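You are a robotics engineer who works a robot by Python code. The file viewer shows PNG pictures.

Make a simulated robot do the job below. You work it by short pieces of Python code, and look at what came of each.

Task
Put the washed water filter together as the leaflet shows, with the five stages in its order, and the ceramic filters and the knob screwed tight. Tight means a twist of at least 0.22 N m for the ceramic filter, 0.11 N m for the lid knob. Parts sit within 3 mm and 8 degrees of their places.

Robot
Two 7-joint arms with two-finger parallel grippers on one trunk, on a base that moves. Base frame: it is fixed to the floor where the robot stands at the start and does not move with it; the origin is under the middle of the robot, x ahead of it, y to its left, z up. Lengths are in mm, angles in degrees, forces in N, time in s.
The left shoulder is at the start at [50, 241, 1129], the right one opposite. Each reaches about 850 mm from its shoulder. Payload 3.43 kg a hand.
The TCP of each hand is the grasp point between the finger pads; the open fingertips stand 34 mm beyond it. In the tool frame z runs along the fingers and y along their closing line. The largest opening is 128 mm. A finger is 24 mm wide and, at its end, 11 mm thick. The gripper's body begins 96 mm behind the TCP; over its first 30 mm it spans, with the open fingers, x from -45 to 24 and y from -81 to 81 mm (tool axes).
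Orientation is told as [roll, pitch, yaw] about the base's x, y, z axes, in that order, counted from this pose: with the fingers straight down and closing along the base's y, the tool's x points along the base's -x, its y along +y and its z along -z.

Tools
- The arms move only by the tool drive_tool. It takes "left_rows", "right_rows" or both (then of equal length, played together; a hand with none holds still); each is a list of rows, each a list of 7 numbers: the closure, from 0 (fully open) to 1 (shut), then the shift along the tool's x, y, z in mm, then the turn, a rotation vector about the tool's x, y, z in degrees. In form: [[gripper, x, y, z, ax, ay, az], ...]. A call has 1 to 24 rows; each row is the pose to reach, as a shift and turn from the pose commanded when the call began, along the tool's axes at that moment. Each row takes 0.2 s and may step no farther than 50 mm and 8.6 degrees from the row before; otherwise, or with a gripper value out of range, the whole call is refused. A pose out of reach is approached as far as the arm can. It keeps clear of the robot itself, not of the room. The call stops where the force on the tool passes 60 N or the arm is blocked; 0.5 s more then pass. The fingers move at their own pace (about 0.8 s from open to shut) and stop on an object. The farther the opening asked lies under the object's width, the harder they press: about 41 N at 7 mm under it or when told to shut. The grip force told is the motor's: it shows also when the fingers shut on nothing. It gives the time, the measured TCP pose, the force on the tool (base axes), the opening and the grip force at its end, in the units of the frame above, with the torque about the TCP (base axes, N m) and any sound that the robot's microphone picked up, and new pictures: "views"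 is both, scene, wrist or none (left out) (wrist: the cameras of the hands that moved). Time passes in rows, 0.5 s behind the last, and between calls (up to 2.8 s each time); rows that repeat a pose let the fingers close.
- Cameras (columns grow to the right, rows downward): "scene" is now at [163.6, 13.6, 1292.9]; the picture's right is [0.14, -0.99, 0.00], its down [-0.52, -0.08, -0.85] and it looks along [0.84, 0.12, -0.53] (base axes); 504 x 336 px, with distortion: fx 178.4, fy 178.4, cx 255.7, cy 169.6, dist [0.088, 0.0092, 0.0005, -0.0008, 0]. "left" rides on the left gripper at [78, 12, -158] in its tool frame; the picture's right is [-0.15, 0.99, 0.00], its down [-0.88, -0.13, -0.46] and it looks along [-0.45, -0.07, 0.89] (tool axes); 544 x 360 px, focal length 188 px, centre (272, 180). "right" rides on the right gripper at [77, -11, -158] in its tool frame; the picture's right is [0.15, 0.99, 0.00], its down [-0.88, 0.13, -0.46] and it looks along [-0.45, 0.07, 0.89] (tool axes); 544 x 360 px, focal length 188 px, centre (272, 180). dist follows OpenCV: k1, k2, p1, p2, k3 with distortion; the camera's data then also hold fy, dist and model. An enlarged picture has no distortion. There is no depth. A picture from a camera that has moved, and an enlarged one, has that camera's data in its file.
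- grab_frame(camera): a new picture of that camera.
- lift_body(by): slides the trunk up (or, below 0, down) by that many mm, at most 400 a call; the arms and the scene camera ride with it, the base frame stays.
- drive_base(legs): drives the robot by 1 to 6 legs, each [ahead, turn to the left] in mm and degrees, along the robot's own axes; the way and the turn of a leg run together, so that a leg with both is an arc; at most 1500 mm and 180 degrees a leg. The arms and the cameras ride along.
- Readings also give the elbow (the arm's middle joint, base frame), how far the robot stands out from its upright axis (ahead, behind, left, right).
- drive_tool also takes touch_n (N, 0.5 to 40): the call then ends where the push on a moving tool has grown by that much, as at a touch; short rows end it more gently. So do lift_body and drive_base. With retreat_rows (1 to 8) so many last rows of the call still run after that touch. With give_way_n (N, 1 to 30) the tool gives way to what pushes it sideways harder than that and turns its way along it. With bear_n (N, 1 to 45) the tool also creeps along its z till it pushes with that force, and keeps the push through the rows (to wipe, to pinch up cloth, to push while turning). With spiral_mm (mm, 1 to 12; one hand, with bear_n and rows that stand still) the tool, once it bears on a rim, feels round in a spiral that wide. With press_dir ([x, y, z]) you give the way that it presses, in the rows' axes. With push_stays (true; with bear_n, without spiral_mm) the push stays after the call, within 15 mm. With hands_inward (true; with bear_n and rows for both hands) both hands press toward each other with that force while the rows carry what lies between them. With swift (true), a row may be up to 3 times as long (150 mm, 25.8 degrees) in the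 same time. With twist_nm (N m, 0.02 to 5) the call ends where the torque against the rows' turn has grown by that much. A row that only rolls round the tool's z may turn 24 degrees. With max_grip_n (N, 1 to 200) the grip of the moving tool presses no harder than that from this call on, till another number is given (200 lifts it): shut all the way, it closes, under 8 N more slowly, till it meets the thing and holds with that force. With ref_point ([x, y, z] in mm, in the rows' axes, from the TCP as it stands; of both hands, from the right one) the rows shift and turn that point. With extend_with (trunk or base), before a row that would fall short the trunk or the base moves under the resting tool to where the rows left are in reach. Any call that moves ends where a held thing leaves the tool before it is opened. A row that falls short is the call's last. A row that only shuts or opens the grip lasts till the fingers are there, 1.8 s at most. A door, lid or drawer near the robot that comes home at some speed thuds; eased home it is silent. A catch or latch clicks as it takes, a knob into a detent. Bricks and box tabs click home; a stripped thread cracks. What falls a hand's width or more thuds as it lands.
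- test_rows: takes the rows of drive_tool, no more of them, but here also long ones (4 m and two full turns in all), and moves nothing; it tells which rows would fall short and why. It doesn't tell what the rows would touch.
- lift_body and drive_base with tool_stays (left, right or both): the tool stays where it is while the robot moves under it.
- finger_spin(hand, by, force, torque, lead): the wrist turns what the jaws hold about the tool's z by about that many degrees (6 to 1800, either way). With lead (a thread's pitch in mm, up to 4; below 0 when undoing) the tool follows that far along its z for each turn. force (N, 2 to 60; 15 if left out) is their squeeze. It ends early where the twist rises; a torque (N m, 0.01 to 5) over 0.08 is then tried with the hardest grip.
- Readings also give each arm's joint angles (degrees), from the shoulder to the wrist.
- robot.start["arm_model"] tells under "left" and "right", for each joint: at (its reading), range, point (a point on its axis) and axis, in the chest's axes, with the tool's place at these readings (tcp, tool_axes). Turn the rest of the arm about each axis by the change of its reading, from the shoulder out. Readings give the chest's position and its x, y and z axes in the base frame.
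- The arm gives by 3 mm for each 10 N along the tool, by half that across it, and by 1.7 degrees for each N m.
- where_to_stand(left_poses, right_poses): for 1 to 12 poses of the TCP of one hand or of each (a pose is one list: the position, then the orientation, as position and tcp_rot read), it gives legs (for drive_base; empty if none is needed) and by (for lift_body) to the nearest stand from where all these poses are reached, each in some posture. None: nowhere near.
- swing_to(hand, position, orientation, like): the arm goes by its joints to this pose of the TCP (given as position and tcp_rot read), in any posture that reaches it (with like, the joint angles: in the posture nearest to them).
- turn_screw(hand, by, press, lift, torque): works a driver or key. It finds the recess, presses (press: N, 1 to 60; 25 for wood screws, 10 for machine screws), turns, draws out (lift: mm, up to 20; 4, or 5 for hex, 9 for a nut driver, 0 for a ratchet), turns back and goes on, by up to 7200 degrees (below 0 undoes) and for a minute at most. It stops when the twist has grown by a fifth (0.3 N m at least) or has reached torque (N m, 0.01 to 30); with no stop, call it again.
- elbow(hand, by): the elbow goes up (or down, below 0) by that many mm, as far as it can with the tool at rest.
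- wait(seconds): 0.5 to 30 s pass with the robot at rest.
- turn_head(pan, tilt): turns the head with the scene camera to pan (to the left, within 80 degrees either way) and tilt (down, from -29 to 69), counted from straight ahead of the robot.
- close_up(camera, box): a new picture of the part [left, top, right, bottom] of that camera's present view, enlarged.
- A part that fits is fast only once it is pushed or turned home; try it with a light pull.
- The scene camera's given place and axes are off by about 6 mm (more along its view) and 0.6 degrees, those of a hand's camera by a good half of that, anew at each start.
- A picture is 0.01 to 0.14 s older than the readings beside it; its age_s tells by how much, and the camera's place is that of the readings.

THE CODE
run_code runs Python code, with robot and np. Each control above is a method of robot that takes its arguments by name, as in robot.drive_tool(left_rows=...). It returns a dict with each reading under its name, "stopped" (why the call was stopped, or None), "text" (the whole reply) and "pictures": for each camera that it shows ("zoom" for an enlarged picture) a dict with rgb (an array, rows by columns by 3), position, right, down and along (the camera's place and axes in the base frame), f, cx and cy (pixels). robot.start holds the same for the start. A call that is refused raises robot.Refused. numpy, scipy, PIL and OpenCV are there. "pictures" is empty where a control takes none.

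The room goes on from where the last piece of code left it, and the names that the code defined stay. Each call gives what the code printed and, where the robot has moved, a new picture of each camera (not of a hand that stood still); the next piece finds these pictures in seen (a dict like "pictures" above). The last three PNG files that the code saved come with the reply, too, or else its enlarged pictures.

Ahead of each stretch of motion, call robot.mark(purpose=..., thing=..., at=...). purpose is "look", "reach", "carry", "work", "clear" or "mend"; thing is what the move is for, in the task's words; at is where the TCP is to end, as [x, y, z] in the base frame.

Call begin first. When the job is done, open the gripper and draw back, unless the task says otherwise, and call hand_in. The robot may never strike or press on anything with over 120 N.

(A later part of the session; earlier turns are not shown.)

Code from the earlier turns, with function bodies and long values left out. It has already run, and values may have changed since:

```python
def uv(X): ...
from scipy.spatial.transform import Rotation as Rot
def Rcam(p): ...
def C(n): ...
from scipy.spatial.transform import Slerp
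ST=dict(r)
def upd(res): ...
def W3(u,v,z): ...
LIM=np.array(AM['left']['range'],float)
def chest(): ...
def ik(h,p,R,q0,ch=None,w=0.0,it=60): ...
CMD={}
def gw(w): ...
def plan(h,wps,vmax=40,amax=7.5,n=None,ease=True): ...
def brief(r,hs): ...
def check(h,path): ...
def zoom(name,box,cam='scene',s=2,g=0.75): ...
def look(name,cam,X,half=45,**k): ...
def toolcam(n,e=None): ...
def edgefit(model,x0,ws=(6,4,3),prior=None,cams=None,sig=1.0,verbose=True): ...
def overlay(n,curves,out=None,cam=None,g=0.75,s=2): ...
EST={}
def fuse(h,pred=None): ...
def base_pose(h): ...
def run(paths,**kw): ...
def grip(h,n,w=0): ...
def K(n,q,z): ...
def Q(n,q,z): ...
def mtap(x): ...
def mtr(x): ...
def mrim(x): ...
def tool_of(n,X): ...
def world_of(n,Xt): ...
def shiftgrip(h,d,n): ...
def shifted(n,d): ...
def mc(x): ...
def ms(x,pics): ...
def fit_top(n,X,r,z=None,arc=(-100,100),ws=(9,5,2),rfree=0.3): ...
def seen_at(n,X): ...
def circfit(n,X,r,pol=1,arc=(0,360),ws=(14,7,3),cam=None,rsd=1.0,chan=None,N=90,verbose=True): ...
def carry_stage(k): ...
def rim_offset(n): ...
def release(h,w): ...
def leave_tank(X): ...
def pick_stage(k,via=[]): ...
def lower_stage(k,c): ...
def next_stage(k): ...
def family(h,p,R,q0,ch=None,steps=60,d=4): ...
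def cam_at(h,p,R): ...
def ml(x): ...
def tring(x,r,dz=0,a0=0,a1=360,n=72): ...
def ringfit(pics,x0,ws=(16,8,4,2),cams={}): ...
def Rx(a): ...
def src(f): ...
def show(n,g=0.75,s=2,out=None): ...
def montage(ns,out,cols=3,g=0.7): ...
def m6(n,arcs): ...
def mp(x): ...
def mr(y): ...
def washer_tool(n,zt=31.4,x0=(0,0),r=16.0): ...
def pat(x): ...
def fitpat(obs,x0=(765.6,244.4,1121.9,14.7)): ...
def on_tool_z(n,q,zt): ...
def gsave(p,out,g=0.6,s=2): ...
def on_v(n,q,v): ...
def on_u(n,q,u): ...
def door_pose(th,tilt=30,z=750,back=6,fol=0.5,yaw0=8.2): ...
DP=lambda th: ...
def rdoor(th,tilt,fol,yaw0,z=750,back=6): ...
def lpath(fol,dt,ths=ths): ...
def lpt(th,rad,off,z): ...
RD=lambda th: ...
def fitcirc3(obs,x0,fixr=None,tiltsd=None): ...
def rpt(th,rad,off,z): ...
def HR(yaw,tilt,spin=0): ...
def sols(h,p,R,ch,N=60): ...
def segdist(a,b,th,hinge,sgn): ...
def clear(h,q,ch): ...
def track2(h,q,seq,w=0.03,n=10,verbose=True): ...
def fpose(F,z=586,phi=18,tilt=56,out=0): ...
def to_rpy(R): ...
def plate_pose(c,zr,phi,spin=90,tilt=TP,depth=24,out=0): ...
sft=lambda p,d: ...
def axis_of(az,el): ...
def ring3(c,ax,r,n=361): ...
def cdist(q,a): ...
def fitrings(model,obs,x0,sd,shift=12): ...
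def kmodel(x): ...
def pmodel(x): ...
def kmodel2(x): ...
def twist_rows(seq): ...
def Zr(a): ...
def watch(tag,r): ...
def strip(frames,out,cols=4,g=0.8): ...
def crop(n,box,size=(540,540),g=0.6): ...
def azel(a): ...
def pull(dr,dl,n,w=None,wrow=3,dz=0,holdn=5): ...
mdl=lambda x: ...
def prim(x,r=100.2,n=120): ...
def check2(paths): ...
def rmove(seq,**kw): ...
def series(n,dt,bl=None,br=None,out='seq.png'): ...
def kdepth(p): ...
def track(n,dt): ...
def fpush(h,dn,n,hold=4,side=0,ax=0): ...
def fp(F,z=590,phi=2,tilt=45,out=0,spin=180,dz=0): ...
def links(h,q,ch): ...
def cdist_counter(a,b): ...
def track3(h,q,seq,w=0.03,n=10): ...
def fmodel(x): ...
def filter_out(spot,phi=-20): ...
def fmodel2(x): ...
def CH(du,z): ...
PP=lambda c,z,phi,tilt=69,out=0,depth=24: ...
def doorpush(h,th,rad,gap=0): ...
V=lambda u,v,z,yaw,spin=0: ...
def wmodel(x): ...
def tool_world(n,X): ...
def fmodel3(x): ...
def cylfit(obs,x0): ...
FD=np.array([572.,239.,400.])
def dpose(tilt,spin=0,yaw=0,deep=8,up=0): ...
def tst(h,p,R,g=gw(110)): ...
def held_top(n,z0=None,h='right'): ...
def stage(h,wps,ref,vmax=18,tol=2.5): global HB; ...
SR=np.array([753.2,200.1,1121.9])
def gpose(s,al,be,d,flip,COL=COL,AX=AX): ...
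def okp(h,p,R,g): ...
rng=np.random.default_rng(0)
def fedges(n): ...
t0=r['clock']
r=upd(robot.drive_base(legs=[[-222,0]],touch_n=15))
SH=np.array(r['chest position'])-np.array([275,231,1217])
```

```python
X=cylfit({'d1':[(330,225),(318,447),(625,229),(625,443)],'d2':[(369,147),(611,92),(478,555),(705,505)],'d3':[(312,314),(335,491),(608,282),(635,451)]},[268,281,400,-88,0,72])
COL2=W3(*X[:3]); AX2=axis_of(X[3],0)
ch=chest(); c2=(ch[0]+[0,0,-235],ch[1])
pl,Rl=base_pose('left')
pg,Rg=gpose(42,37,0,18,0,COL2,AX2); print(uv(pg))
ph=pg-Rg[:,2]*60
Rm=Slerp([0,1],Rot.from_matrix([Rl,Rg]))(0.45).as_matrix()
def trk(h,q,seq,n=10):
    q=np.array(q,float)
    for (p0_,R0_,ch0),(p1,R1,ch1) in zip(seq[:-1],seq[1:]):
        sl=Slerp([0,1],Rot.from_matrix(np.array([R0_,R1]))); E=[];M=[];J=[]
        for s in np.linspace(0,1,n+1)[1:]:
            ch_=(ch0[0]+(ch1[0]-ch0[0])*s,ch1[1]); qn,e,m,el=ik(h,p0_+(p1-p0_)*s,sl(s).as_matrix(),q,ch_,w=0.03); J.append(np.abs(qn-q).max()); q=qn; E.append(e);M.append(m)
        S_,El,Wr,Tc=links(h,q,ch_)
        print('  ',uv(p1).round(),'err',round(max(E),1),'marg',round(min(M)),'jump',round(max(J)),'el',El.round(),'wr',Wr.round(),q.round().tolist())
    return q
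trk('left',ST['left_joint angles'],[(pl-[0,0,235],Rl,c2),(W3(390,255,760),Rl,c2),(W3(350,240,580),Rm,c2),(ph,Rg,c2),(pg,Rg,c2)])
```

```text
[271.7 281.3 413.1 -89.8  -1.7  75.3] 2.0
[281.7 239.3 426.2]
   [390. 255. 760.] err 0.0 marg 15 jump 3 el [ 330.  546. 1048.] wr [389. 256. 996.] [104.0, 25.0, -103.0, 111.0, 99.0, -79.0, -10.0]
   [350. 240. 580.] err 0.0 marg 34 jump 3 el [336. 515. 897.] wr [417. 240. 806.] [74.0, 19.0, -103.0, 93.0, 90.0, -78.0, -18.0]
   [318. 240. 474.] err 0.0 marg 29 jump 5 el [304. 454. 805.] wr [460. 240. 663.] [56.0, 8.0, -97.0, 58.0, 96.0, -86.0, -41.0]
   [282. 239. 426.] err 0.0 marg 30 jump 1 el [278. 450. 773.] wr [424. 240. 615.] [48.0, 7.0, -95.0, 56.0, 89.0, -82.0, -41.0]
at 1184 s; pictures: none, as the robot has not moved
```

```python
robot.mark(purpose='mend',thing='ceramic filter (fallen onto the base)',at=(pg-Rg[:,2]*75).round().tolist())
r=upd(robot.lift_body(by=-235)); print(r['stopped'],r['chest position'],r['clock'])
EST.clear(); CMD.clear(); fuse('left'); fuse('right')
look('e1','scene',COL2+AX2*45,half=34); look('e3','right',COL2+AX2*45,half=36)
ph=pg-Rg[:,2]*75
PL=plan('left',[(W3(392,258,770),Rl,None),(W3(360,241,590),Rm,None),(ph,Rg,gw(62))],vmax=38,amax=6)
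if check('left',PL):
    r=run({'left':PL})
    look('e2','left',COL2+AX2*45,half=70); look('e1','scene',COL2+AX2*45,half=40); look('e3','right',COL2+AX2*45,half=40)
```

```text
None [-22.7, 184.2, 983.1] 1187.2
left est [ 368.   343.8 1000.9] uv [ 413.3  287.8 1000.9] read-est [-0.4  0.8 -0.2] cam-est [ 0.3 -0.6  0.2]
right est [474.7 -50.7 825.6] uv [ 462.6 -117.9  825.6] read-est [-0.2 -0.2  0.2] cam-est [ 0.2  0.1 -0.1]
every row is in reach
left pos [289.4, 284.6, 484.5] uv [327.  240.4 484.5] rot [-37.0, 0.2, -81.5] F [-0.4, 1.5, -0.6] T [0.02, 0.0, 0.0] w 61.6 gf 0.0 q [  66.    6. -114.   58.  113.  -78.  -43.]
t 1191.4 stopped: None ["left joints allow a turn about the tool's z of: [130.0, -220.0]", 'stops so far: 2, the hardest at 61 N']
left est [289.4 284.1 485.5] uv [326.9 239.9 485.5] read-est [ 0.   0.5 -1. ] cam-est [-0.   0.1 -0. ]
at 1191 s; pictures: scene, right, left, e2.png, e1.png, e3.png
```

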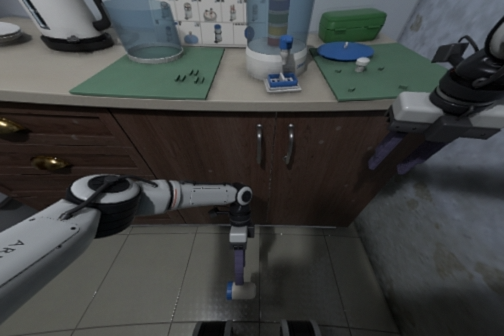

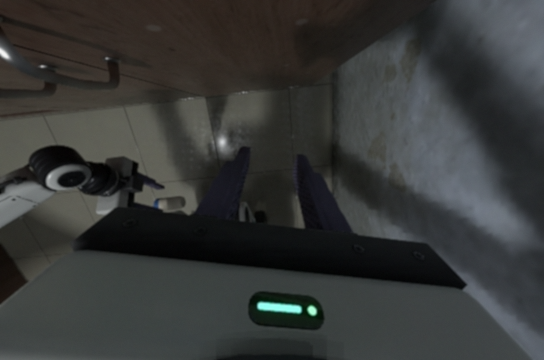

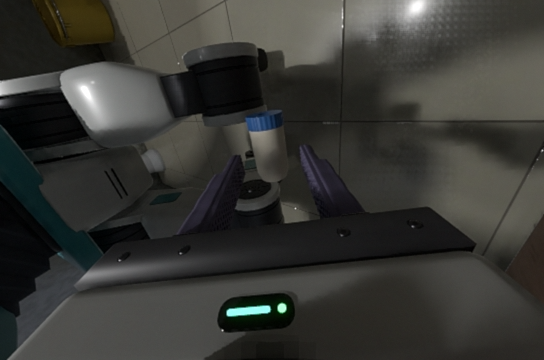

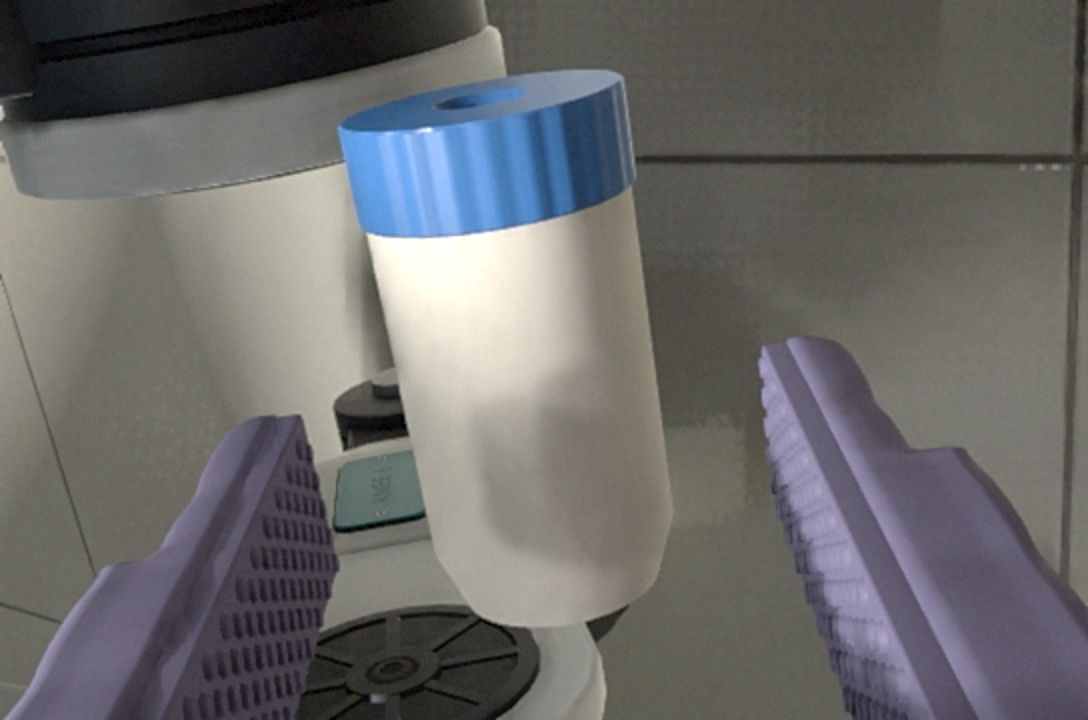

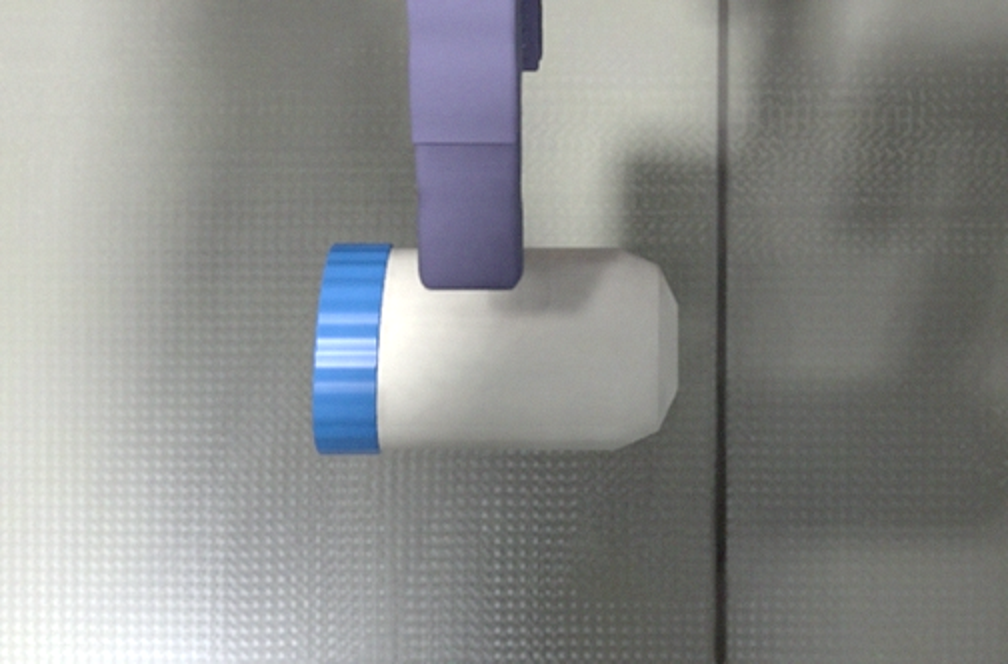

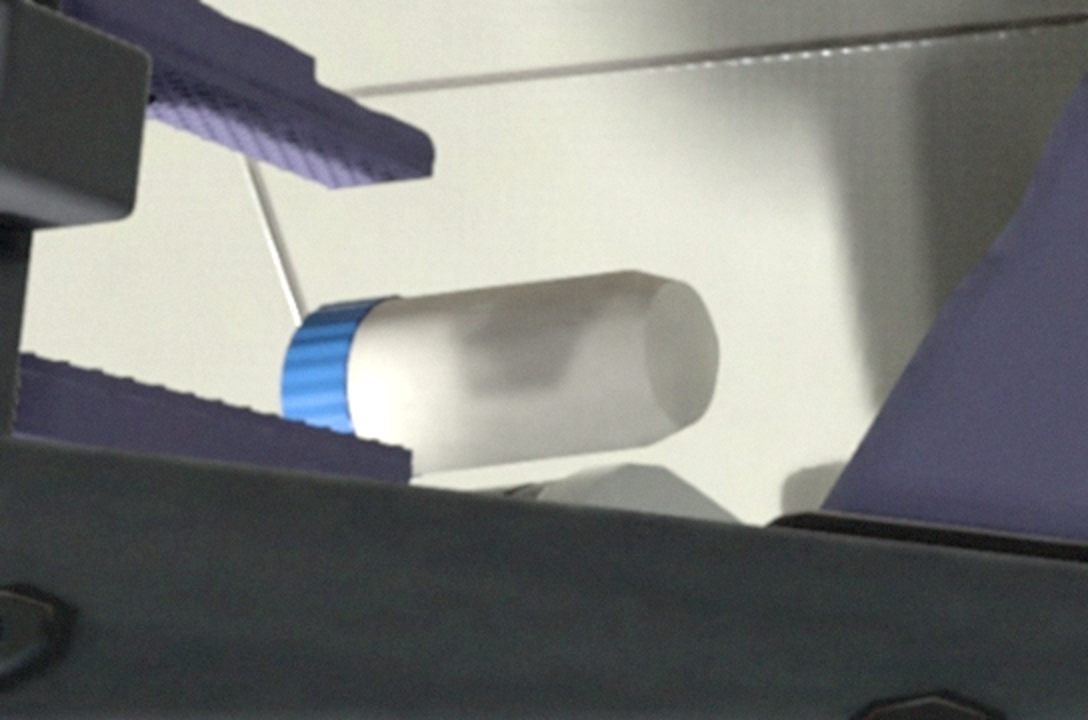

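```python
def fm(x):
    c=W3(*x[:3]); ax=axis_of(x[3],x[4]); return {'B':ring3(c,ax,23.0),'K':ring3(c+ax*15.5,ax,22.8),'T':ring3(c+ax*84.5,ax,18.3)}
obs=[('e2','B',[(340,128),(370,110),(450,86),(540,72),(600,69),(623,75),(600,94),(520,114),(430,128),(370,132)]),
('e2','K',[(368,232),(420,237),(500,228),(580,208),(634,183)]),('e2','T',[(470,610),(520,625),(580,621),(630,603),(657,580)]),
('e1','B',[(333,244),(320,300),(314,370),(318,450)]),('e1','K',[(391,244),(382,300),(377,380),(380,452)]),('e1','T',[(657,263),(659,350),(659,433),(678,305),(678,390)]),
('e3','T',[(685,281),(655,300),(646,350),(660,405),(690,427),(712,400),(719,350),(708,302)]),('e3','K',[(378,300),(355,335),(346,385),(353,430)]),('e3','B',[(315,312),(290,345),(282,400)])]
XA=fitrings(fm,obs,[271,281,406,-89,0],[15,15,15,10,5])
XB=fitrings(fm,obs[:3],[271,281,406,-89,0],[15,15,15,10,5],shift=0.01)
for X_ in (XA,XB):
    c=W3(*X_[:3])+axis_of(X_[3],X_[4])*42; print('mid in tool',tool_of('e2',c).round(1),'axis',(tool_of('e2',c+axis_of(X_[3],X_[4]))-tool_of('e2',c)).round(3))
overlay('e2',[v[::6] for v in fm(XB).values()]); overlay('e1',[v[::6] for v in fm(XB).values()]); overlay('e3',[v[::6] for v in fm(XB).values()])
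```

```text
[270.5 281.7 423.8 -89.6   0.2] {'e1': [9.0, 3.0], 'e2': [26.0, -6.0], 'e3': [6.0, -18.0]} rms 1.94
[273.4 281.9 420.5 -89.4   0. ] {'e2': [-0.0, -0.0]} rms 0.5
mid in tool [ 0.3 -7.8 83. ] axis [-1. -0. -0.]
mid in tool [ 0.4 -3.3 83.8] axis [-1.  0. -0.]
at 1191 s; pictures: e2.png, e1.png, e3.png
```

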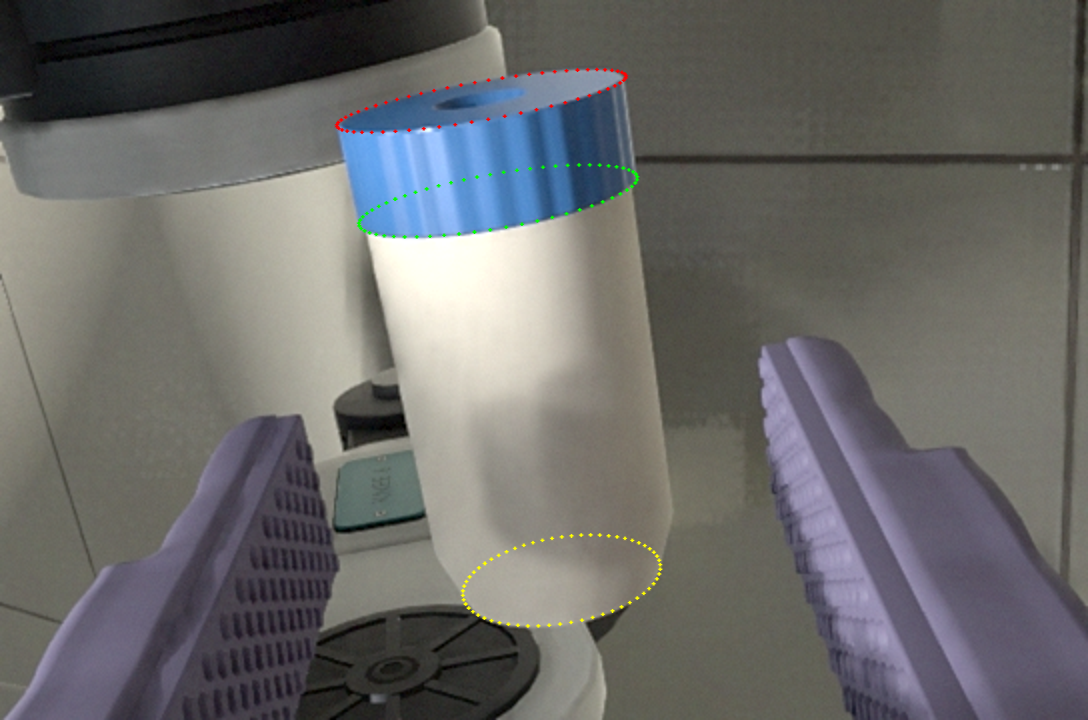

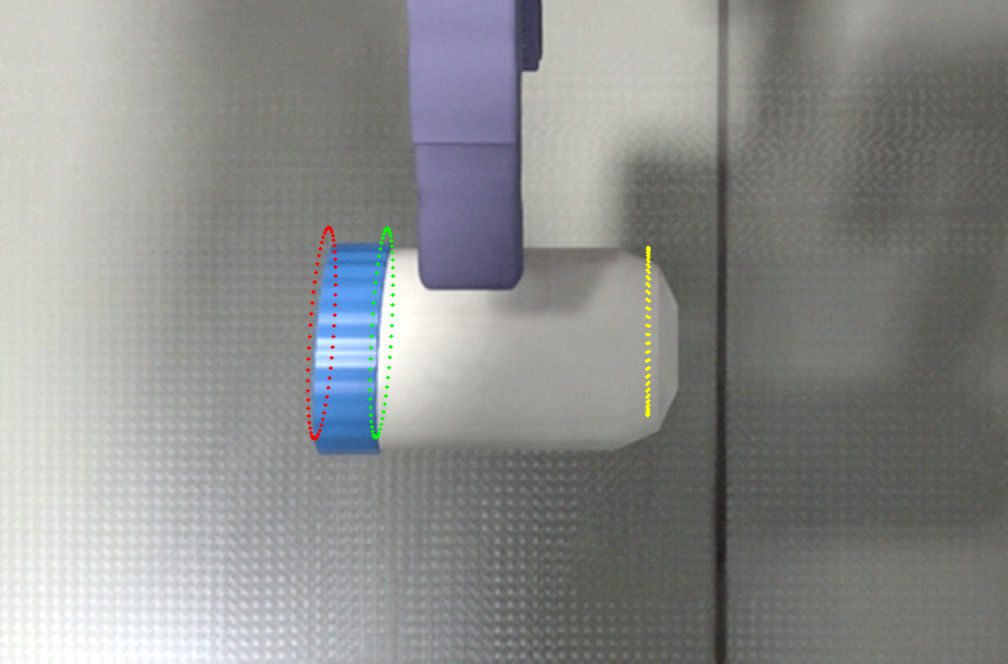

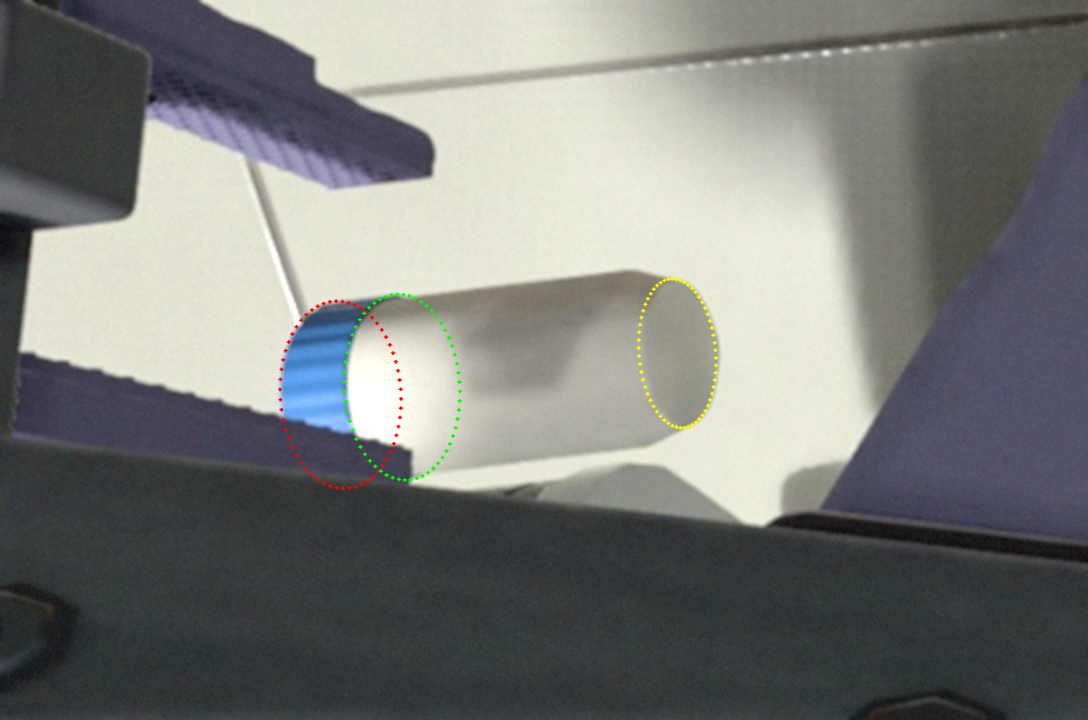

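```python
COL3=seen_at('e2',W3(*XB[:3])); AX3=axis_of(XB[3],0); print(uv(COL3))
pg,Rg=gpose(43,27,0,19,0,COL3,AX3)
Rh=gpose(43,29,0,19,0,COL3,AX3)[1]
PL=plan('left',[(pg-Rg[:,2]*38,Rh,None),(pg,Rg,gw(58))],vmax=14,amax=3)
if check('left',PL):
    robot.mark(purpose='mend',thing='ceramic filter (fallen onto the base)',at=pg.round().tolist())
    r=run({'left':PL})
    look('e2','left',COL3+AX3*35,half=90); look('e3','right',COL3+AX3*45,half=40)
```

```text
[273.5 282.1 420.6]
every row is in reach
left pos [243.0, 277.1, 434.9] uv [280.  239.6 434.9] rot [-27.2, 0.3, -81.2] F [0.1, -0.2, 0.9] T [0.0, 0.0, 0.02] w 58.5 gf 0.0 q [  64.    9. -121.   73.  101.  -61.  -29.]
t 1193.3 stopped: None ["left joints allow a turn about the tool's z of: [10.0, -60.0]", 'stops so far: 2, the hardest at 61 N']
left est [243.6 276.9 434.8] uv [280.6 239.3 434.8] read-est [-0.6  0.2  0.1] cam-est [ 0.1 -0.   0.6]
at 1193 s; pictures: scene, left, e2.png, e3.png
```

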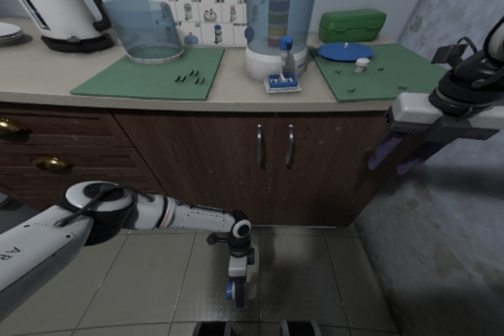

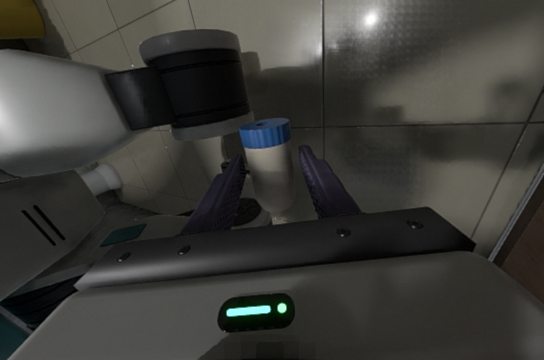

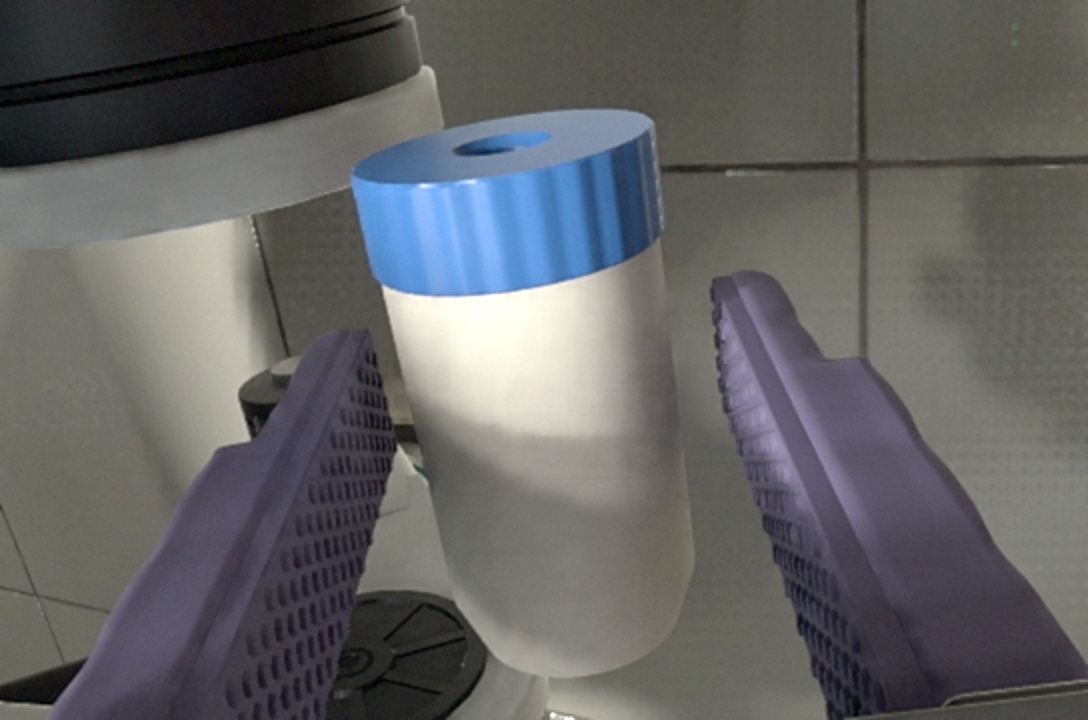

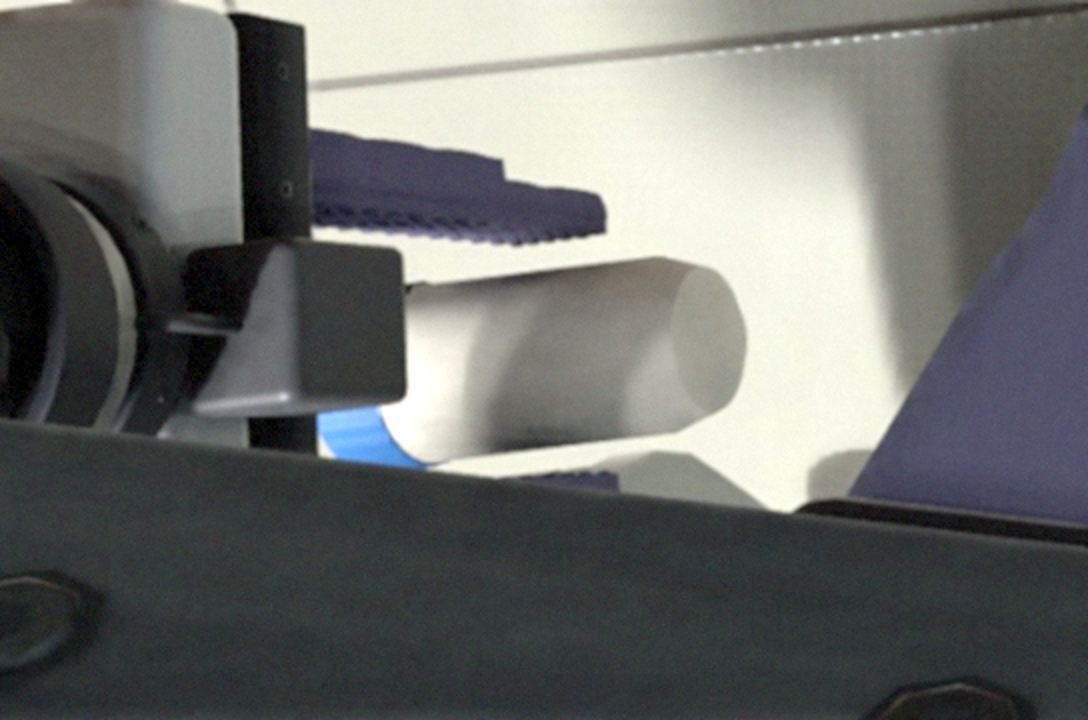

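```python
def side_curves(n,x):
    c=np.array(x[:3]); ax=np.array([-1,x[3]/57.3,x[4]/57.3]); ax/=np.linalg.norm(ax)
    tc=np.array(toolcam(n)['position']); w=tc-c; w-=ax*(w@ax); d=np.linalg.norm(w); w/=d; t=np.cross(ax,w)
    arc=lambda s,r,a0,a1,N:np.array([c+ax*s+r*(np.cos(a)*w+np.sin(a)*t) for a in np.radians(np.linspace(a0,a1,N))])
    a=np.arccos(22.2/d); L=[np.array([c+ax*s+22.2*(np.cos(a)*w+sg*np.sin(a)*t) for s in np.linspace(19,72,24)]) for sg in (1,-1)]
    cur=[arc(0,22.8,0,360,70),arc(15.5,22.8,-70,70,30),*L]
    o=world_of(n,[0,0,0]); Rw=Rcam(C(n))@Rcam(toolcam(n)).T
    return [(n,o+cv@Rw.T) for cv in cur]
def held_side(n,x0,verbose=False,ws=(10,5,3)): return edgefit(lambda x:side_curves(n,x),x0,ws=ws,verbose=verbose)
HS=[182,103,362,222]
zoom('h3',HS,'left',g=0.8); s0=held_side('h3',[43,0,15.4,0,0],True); overlay('h3',[c for _,c in side_curves('h3',s0)])
if abs(s0[1])<2.5:
    robot.mark(purpose='mend',thing='ceramic filter (fallen onto the base)',at=pg.round().tolist())
    grip('left',12,w=30)
    zoom('h4',HS,'left',g=0.8); s1=held_side('h4',s0,True); overlay('h4',[c for _,c in side_curves('h4',s1)])
```

```text
fit [42.06 -0.77 19.49  0.01  0.39] med res 0.28
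left pos [242.6, 277.3, 435.0] uv [279.7 239.9 435. ] rot [-27.2, 0.4, -81.3] F [0.6, 0.5, -0.7] T [0.06, 0.03, -0.02] w 43.3 gf 10.1 q [  64.    9. -121.   73.  101.  -61.  -29.]
t 1194.6 stopped: None ["left joints allow a turn about the tool's z of: [0.0, -80.0]", 'stops so far: 2, the hardest at 61 N']
fit [43.08 -0.03 18.06  0.21  0.19] med res 0.49
at 1195 s; pictures: scene, left, h3.png, h4.png
```

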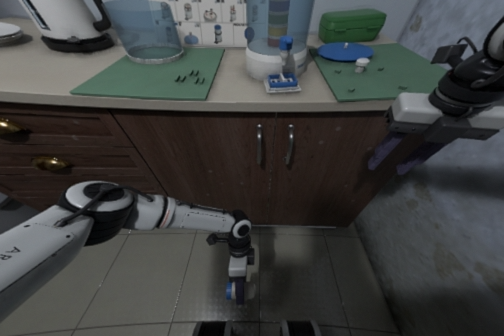

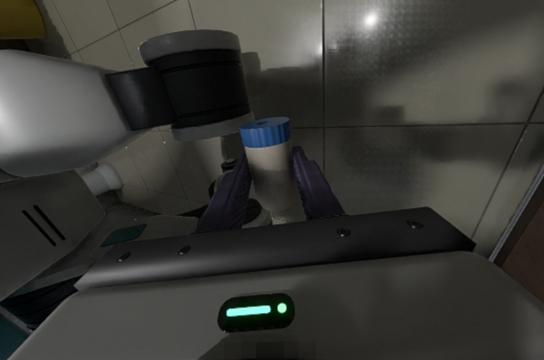

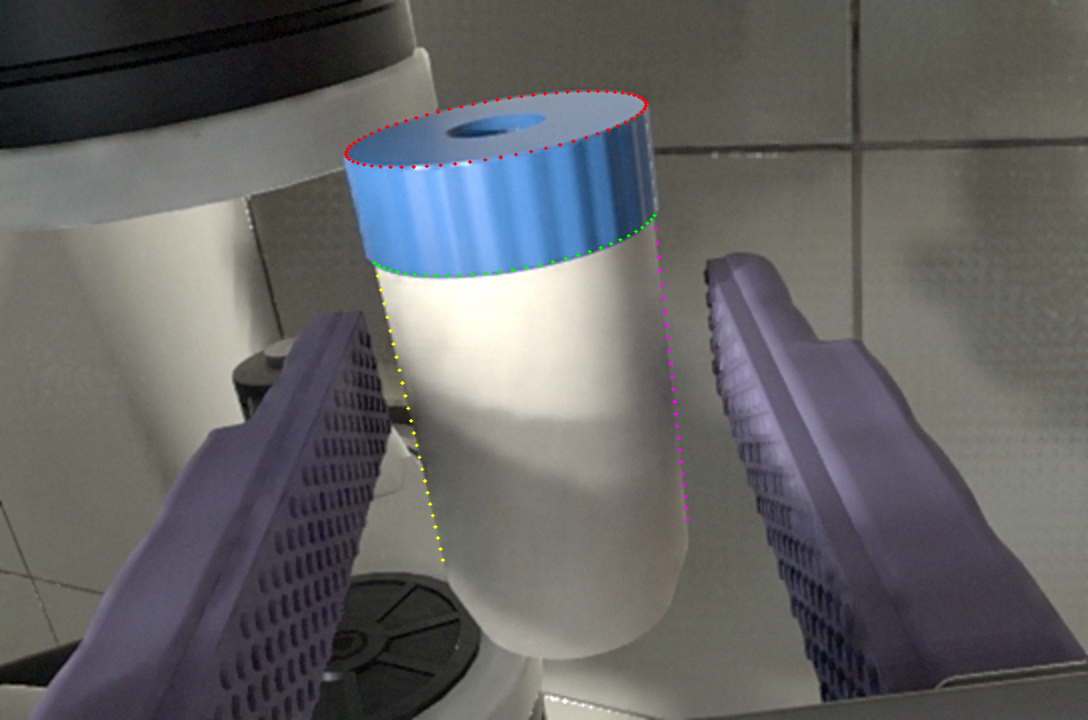

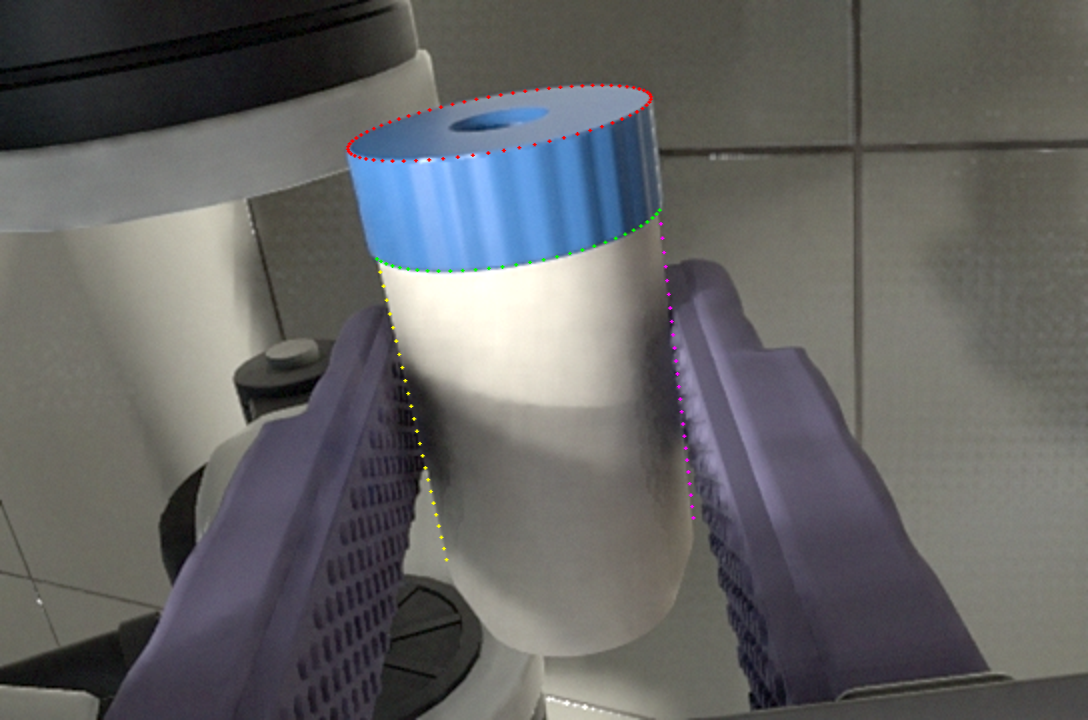

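```python
pl,Rl=base_pose('left')
robot.mark(purpose='mend',thing='ceramic filter (fallen onto the base)',at=(pl+[0,0,15]).round().tolist())
r=run({'left':plan('left',[(pl+W3(2,0,15),Rl,None)],n=4)})
zoom('h4',HS,'left',g=0.8); s2=held_side('h4',s1,True)
ch=chest(); ub0=uv(ch[0])[0]; print(uv(ch[0]))
for ub in (240,270,300):
  for psi in (5,-10):
    R=HR(psi,90,0); p=np.array([SR[0],SR[1],1113+43.])-R[:,2]*18
    c2=(ch[0]+W3(ub-ub0,0,1217-ch[0][2]),ch[1]); sol=[]
    for k in range(16):
        q,e,m,el=ik('left',p,R,rng.uniform(LIM[:,0],LIM[:,1])*0.8,c2,w=0.03,it=120)
        if e<1 and not any(np.abs(q-s[0]).max()<35 for s in sol): sol.append((q,m,el))
    print(ub,psi,tst('left',p-(c2[0]-ch[0]),R,gw(44)))
    for q,m,el in sorted(sol,key=lambda s:-s[1])[:3]: print('    ',q.round().tolist(),round(m),uv(el).round())
```

```text
left pos [247.4, 278.2, 448.9] uv [284.6 240.1 448.9] rot [-27.1, 0.3, -81.2] F [0.4, 0.3, -1.5] T [-0.03, -0.02, 0.04] w 43.3 gf 9.5 q [  65.   10. -120.   76.  101.  -62.  -28.]
t 1195.9 stopped: None ["left joints allow a turn about the tool's z of: [140.0, -210.0]", 'stops so far: 2, the hardest at 61 N']
left est [246.1 277.3 449.5] uv [283.2 239.3 449.5] read-est [ 1.3  0.9 -0.6] cam-est [-0.3 -0.5  0.1]
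fit [43.13  0.02 17.81  0.2   0.14] med res 0.5
[  3.5 185.5 983.6]
240 5 every row is in reach
     [48.0, -14.0, -70.0, 97.0, -46.0, -96.0, 61.0] 9 [ 512.  338. 1023.]
     [45.0, -15.0, -68.0, 97.0, 131.0, 93.0, -121.0] 8 [ 501.  333. 1014.]
     [110.0, -17.0, -115.0, 97.0, -152.0, 106.0, -57.0] 6 [ 565.  324. 1309.]
240 -10 every row is in reach
     [27.0, -13.0, -54.0, 110.0, -46.0, -68.0, 40.0] 10 [434. 342. 957.]
     [125.0, -15.0, -127.0, 110.0, -152.0, 89.0, -40.0] 8 [ 536.  337. 1379.]
     [64.0, 2.0, -81.0, 110.0, 157.0, 92.0, -106.0] 7 [ 567.  423. 1083.]
270 5 every row is in reach
     [56.0, -12.0, -79.0, 101.0, 142.0, 107.0, -113.0] 8 [ 567.  347. 1052.]
     [34.0, -19.0, -65.0, 101.0, -59.0, -89.0, 51.0] 4 [484. 311. 982.]
     [109.0, -17.0, -112.0, 101.0, -153.0, 112.0, -57.0] 3 [ 596.  321. 1302.]
270 -10 every row is in reach
     [46.0, -3.0, -71.0, 115.0, -37.0, -88.0, 58.0] 20 [ 544.  396. 1007.]
     [33.0, -8.0, -63.0, 114.0, 136.0, 79.0, -133.0] 15 [491. 366. 967.]
     [116.0, -10.0, -119.0, 114.0, -158.0, 99.0, -50.0] 6 [ 593.  361. 1342.]
300 5 every row is in reach
     [33.0, -19.0, -70.0, 105.0, -61.0, -94.0, 51.0] 4 [509. 311. 979.]
     [27.0, -21.0, -67.0, 105.0, 115.0, 88.0, -132.0] 2 [484. 301. 969.]
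     [115.0, -22.0, -114.0, 105.0, 37.0, -114.0, 130.0] 1 [ 606.  299. 1329.]
300 -10 every row is in reach
     [65.0, -1.0, -86.0, 118.0, -25.0, -104.0, 75.0] 11 [ 627.  408. 1086.]
     [117.0, -12.0, -117.0, 118.0, -156.0, 104.0, -49.0] 8 [ 619.  349. 1344.]
     [17.0, -16.0, -60.0, 118.0, -54.0, -71.0, 36.0] 7 [446. 328. 940.]
at 1196 s; pictures: scene, left, h4.png
```

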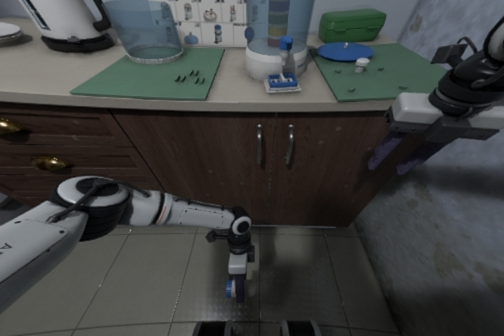

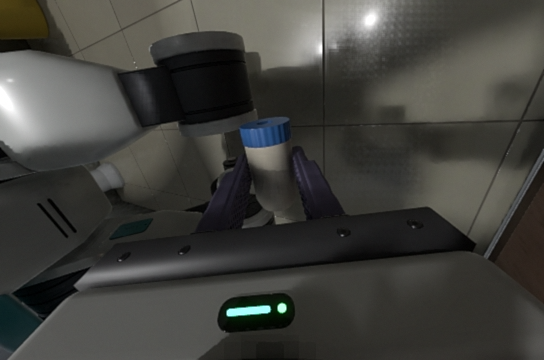

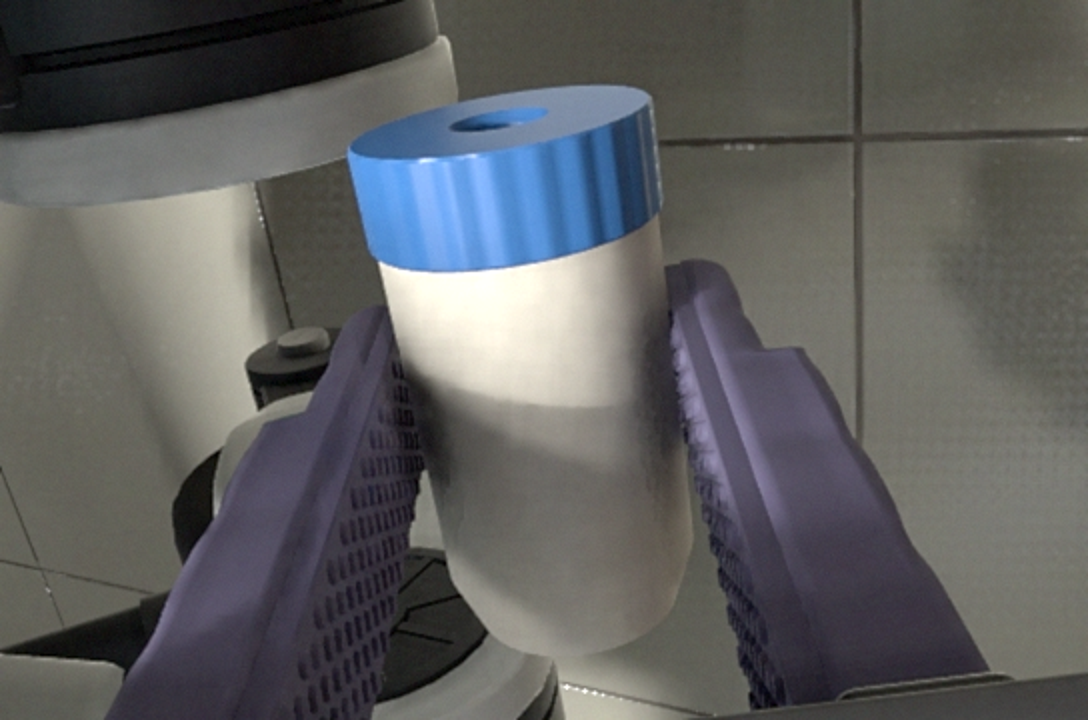

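```python
pl,Rl=base_pose('left'); ch=chest()
RS=HR(-10,90,0)
pe=W3(3.5+445,95,951)-RS[:,2]*18
w0=pl-Rl[:,2]*236; w1=pe-RS[:,2]*236; print(uv(w0),uv(w1),np.degrees(Rot.from_matrix(Rl.T@RS).magnitude()))
def wp(mid,Rmid,ws=None):
    return mid+Rmid[:,2]*236,Rmid
cands={
 'A':[wp(W3(380,250,760),HR(-90,0,0)@Rot.from_euler('x',-10,degrees=True).as_matrix()),wp(W3(320,250,860),HR(-70,30,0)),wp(W3(250,200,920),HR(-40,65,0)),(pe,RS)],
 'B':[wp(w0+(w1-w0)*s+W3(40,0,20)*np.sin(np.pi*s),Slerp([0,1],Rot.from_matrix([Rl,RS]))(s).as_matrix()) for s in (0.25,0.5,0.75)]+[(pe,RS)],
}
for k,c in cands.items():
    print(k); trk('left',ST['left_joint angles'],[(pl,Rl,ch)]+[(p,R,ch) for p,R in c])
    PL=plan('left',[(p,R,None) for p,R in c],vmax=25,amax=4.5); print(len(PL)); check('left',PL)
```

```text
[390.8 240.  659.5] [198.4 139.1 951. ] 130.02649881506034
A
   [421. 250. 528.] err 0.0 marg 32 jump 8 el [310. 529. 847.] wr [380. 250. 760.] [63.0, 22.0, -99.0, 96.0, 52.0, -73.0, -8.0]
   [360. 139. 656.] err 0.0 marg 25 jump 3 el [295. 549. 835.] wr [320. 250. 860.] [59.0, 26.0, -83.0, 119.0, 52.0, -68.0, 20.0]
   [414.  62. 820.] err 0.0 marg 16 jump 5 el [299. 473. 803.] wr [250. 200. 920.] [53.0, 11.0, -76.0, 127.0, 7.0, -79.0, 56.0]
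   [431.  98. 951.] err 0.0 marg 15 jump 6 el [262. 367. 765.] wr [198. 139. 951.] [43.0, -8.0, -73.0, 123.0, -42.0, -97.0, 49.0]
45
every row is in reach
B
   [358. 134. 525.] err 0.0 marg 33 jump 6 el [295. 499. 806.] wr [371. 215. 746.] [54.0, 16.0, -91.0, 92.0, 63.0, -62.0, 2.0]
   [431.  70. 646.] err 0.0 marg 37 jump 4 el [297. 487. 804.] wr [335. 190. 825.] [54.0, 14.0, -83.0, 105.0, 31.0, -63.0, 34.0]
   [463.  60. 795.] err 0.0 marg 28 jump 4 el [299. 449. 799.] wr [275. 164. 892.] [53.0, 7.0, -78.0, 116.0, -2.0, -81.0, 55.0]
   [431.  98. 951.] err 0.0 marg 14 jump 5 el [255. 364. 759.] wr [198. 139. 951.] [41.0, -9.0, -72.0, 123.0, -43.0, -96.0, 48.0]
37
every row is in reach
at 1196 s; pictures: scene
```

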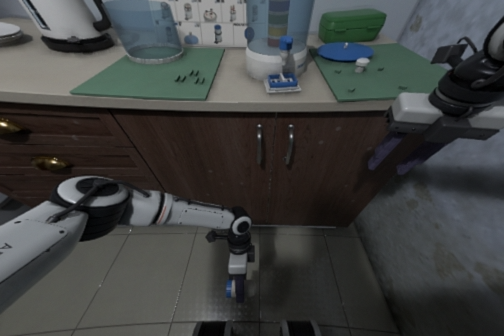

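```python
c=cands['B']; c=[(c[0][0]+W3(0,15,0),c[0][1]),(c[1][0]+W3(-5,35,0),c[1][1]),(c[2][0]+W3(-12,35,0),c[2][1]),c[3]]
PL=plan('left',[(p,R,None) for p,R in c],vmax=25,amax=4.5); print(len(PL))
if check('left',PL):
    robot.mark(purpose='carry',thing='ceramic filter',at=pe.round().tolist())
    h=len(PL)//2
    r=run({'left':PL[:h]}); zoom('h4',HS,'left',g=0.8); s3=held_side('h4',s2,True)
    if np.abs(s3-s2).max()<2.5 and not r['stopped']:
        r=run({'left':PL[h:]}); zoom('h4',HS,'left',g=0.8); s3=held_side('h4',s2,True)
    print(r['left_elbow'],uv(r['left_elbow']))
```

```text
37
every row is in reach
left pos [404.8, 168.5, 637.7] uv [424.7 109.  637.7] rot [3.5, -38.9, -50.4] F [1.1, 0.0, -1.7] T [-0.02, -0.01, 0.01] w 43.3 gf 9.9 q [  76.   19. -106.  110.   36.  -49.   53.]
t 1199.9 stopped: None ["left joints allow a turn about the tool's z of: [300.0, -180.0]", 'stops so far: 2, the hardest at 61 N']
left est [403.9 167.1 637.9] uv [423.6 107.8 637.9] read-est [ 0.9  1.4 -0.2] cam-est [-0.7  0.6  1.3]
fit [43.13 -0.03 18.32  0.18  0.32] med res 0.31
left pos [411.4, 156.9, 949.4] uv [429.6  96.6 949.4] rot [-34.6, -89.9, 32.9] F [0.2, -0.2, -0.8] T [0.02, 0.04, -0.02] w 43.3 gf 10.0 q [  79.   -4.  -91.  123.  -12. -115.   84.]
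t 1203.9 stopped: None ["left joints allow a turn about the tool's z of: [250.0, -130.0]", 'stops so far: 2, the hardest at 61 N']
left est [411.3 157.2 950.6] uv [429.5  97.  950.6] read-est [ 0.1 -0.3 -1.2] cam-est [-1.5 -1.5  0.3]
fit [42.8  -0.13 19.47  0.18  0.54] med res 0.31
[293.0, 439.6, 925.8] [352.7 393.3 925.8]
at 1204 s; pictures: scene, left, h4.png
```

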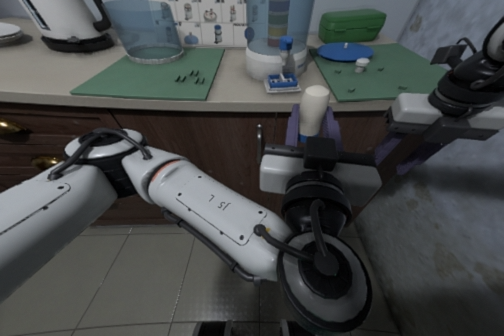

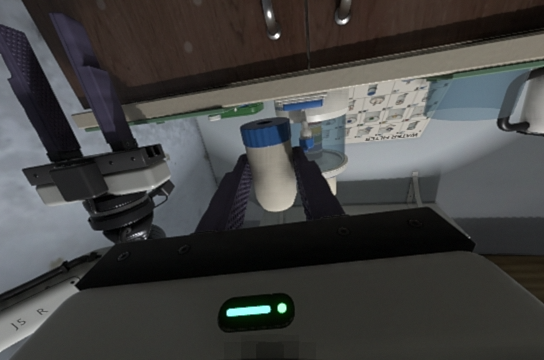

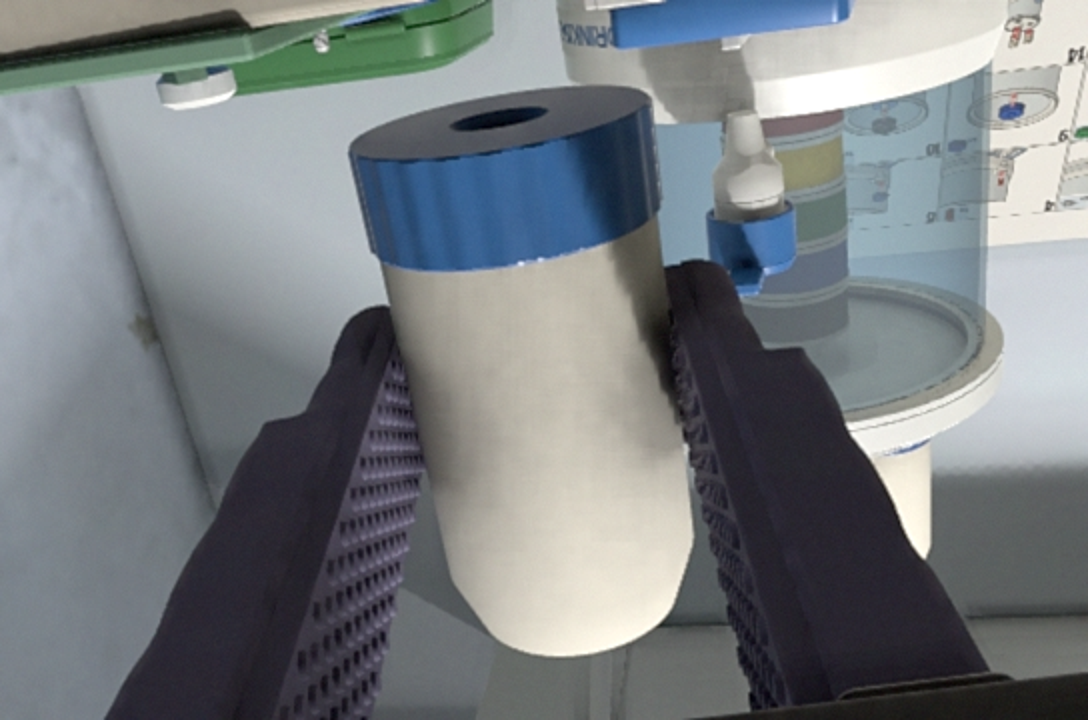

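```python
robot.mark(purpose='carry',thing='ceramic filter',at=W3(720,101,1185).round().tolist())
r=upd(robot.lift_body(by=234)); print(r['stopped'],r['chest position'],r['left_position'],r['left_gripper_width'])
zoom('h4',HS,'left',g=0.8); s3=held_side('h4',s2,True)
if np.abs(s3-s2).max()<2.5 and not r['stopped'] and r['left_position'][2]>1178:
    r=upd(robot.drive_base(legs=[[290,0]],touch_n=10)); print(r['stopped'],r['robot x, y, heading'],uv(r['chest position'])); brief(r,['left','right'])
    EST.clear(); CMD.clear(); fuse('left'); fuse('right')
    zoom('h4',HS,'left',g=0.8); s3=held_side('h4',s2,True)
    look('s2','scene',np.array([745,215,1135.]),half=45)
```

```text
None [-23.0, 184.2, 1216.2] [412.1, 156.6, 1182.8] 43.3
fit [42.81 -0.06 19.56  0.15  0.59] med res 0.38
None [264.2, 230.1, 9.0] [ 294.7  189.9 1215.3]
left pos [697.3, 203.8, 1184.5] uv [ 719.2  102.3 1184.5] rot [-28.5, -89.9, 26.9] F [-0.6, 1.0, -0.5] T [0.02, 0.03, 0.01] w 43.3 gf 10.3 q [  79.   -4.  -91.  123.  -12. -115.   84.]
right pos [760.9, -3.4, 1058.4] uv [ 752.6 -111.9 1058.4] rot [-0.1, 8.0, 173.4] F [0.1, 0.9, 0.3] T [0.03, -0.01, -0.01] w 47.9 gf 0.2 q [ 122.   60. -115.  110.  -82.   84.   62.]
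t 1213.6 stopped: None ['stops so far: 2, the hardest at 61 N']
left est [ 696.7  203.5 1185.1] uv [ 718.6  102.1 1185.1] read-est [ 0.6  0.3 -0.6] cam-est [-0.4 -0.2  0.5]
right est [ 760.7   -2.9 1058.8] uv [ 752.5 -111.4 1058.8] read-est [ 0.2 -0.5 -0.4] cam-est [-0.2  0.4  0.3]
fit [43.08  0.01 18.36  0.16  0.15] med res 0.47
at 1214 s; pictures: scene, right, left, h4.png, s2.png
```

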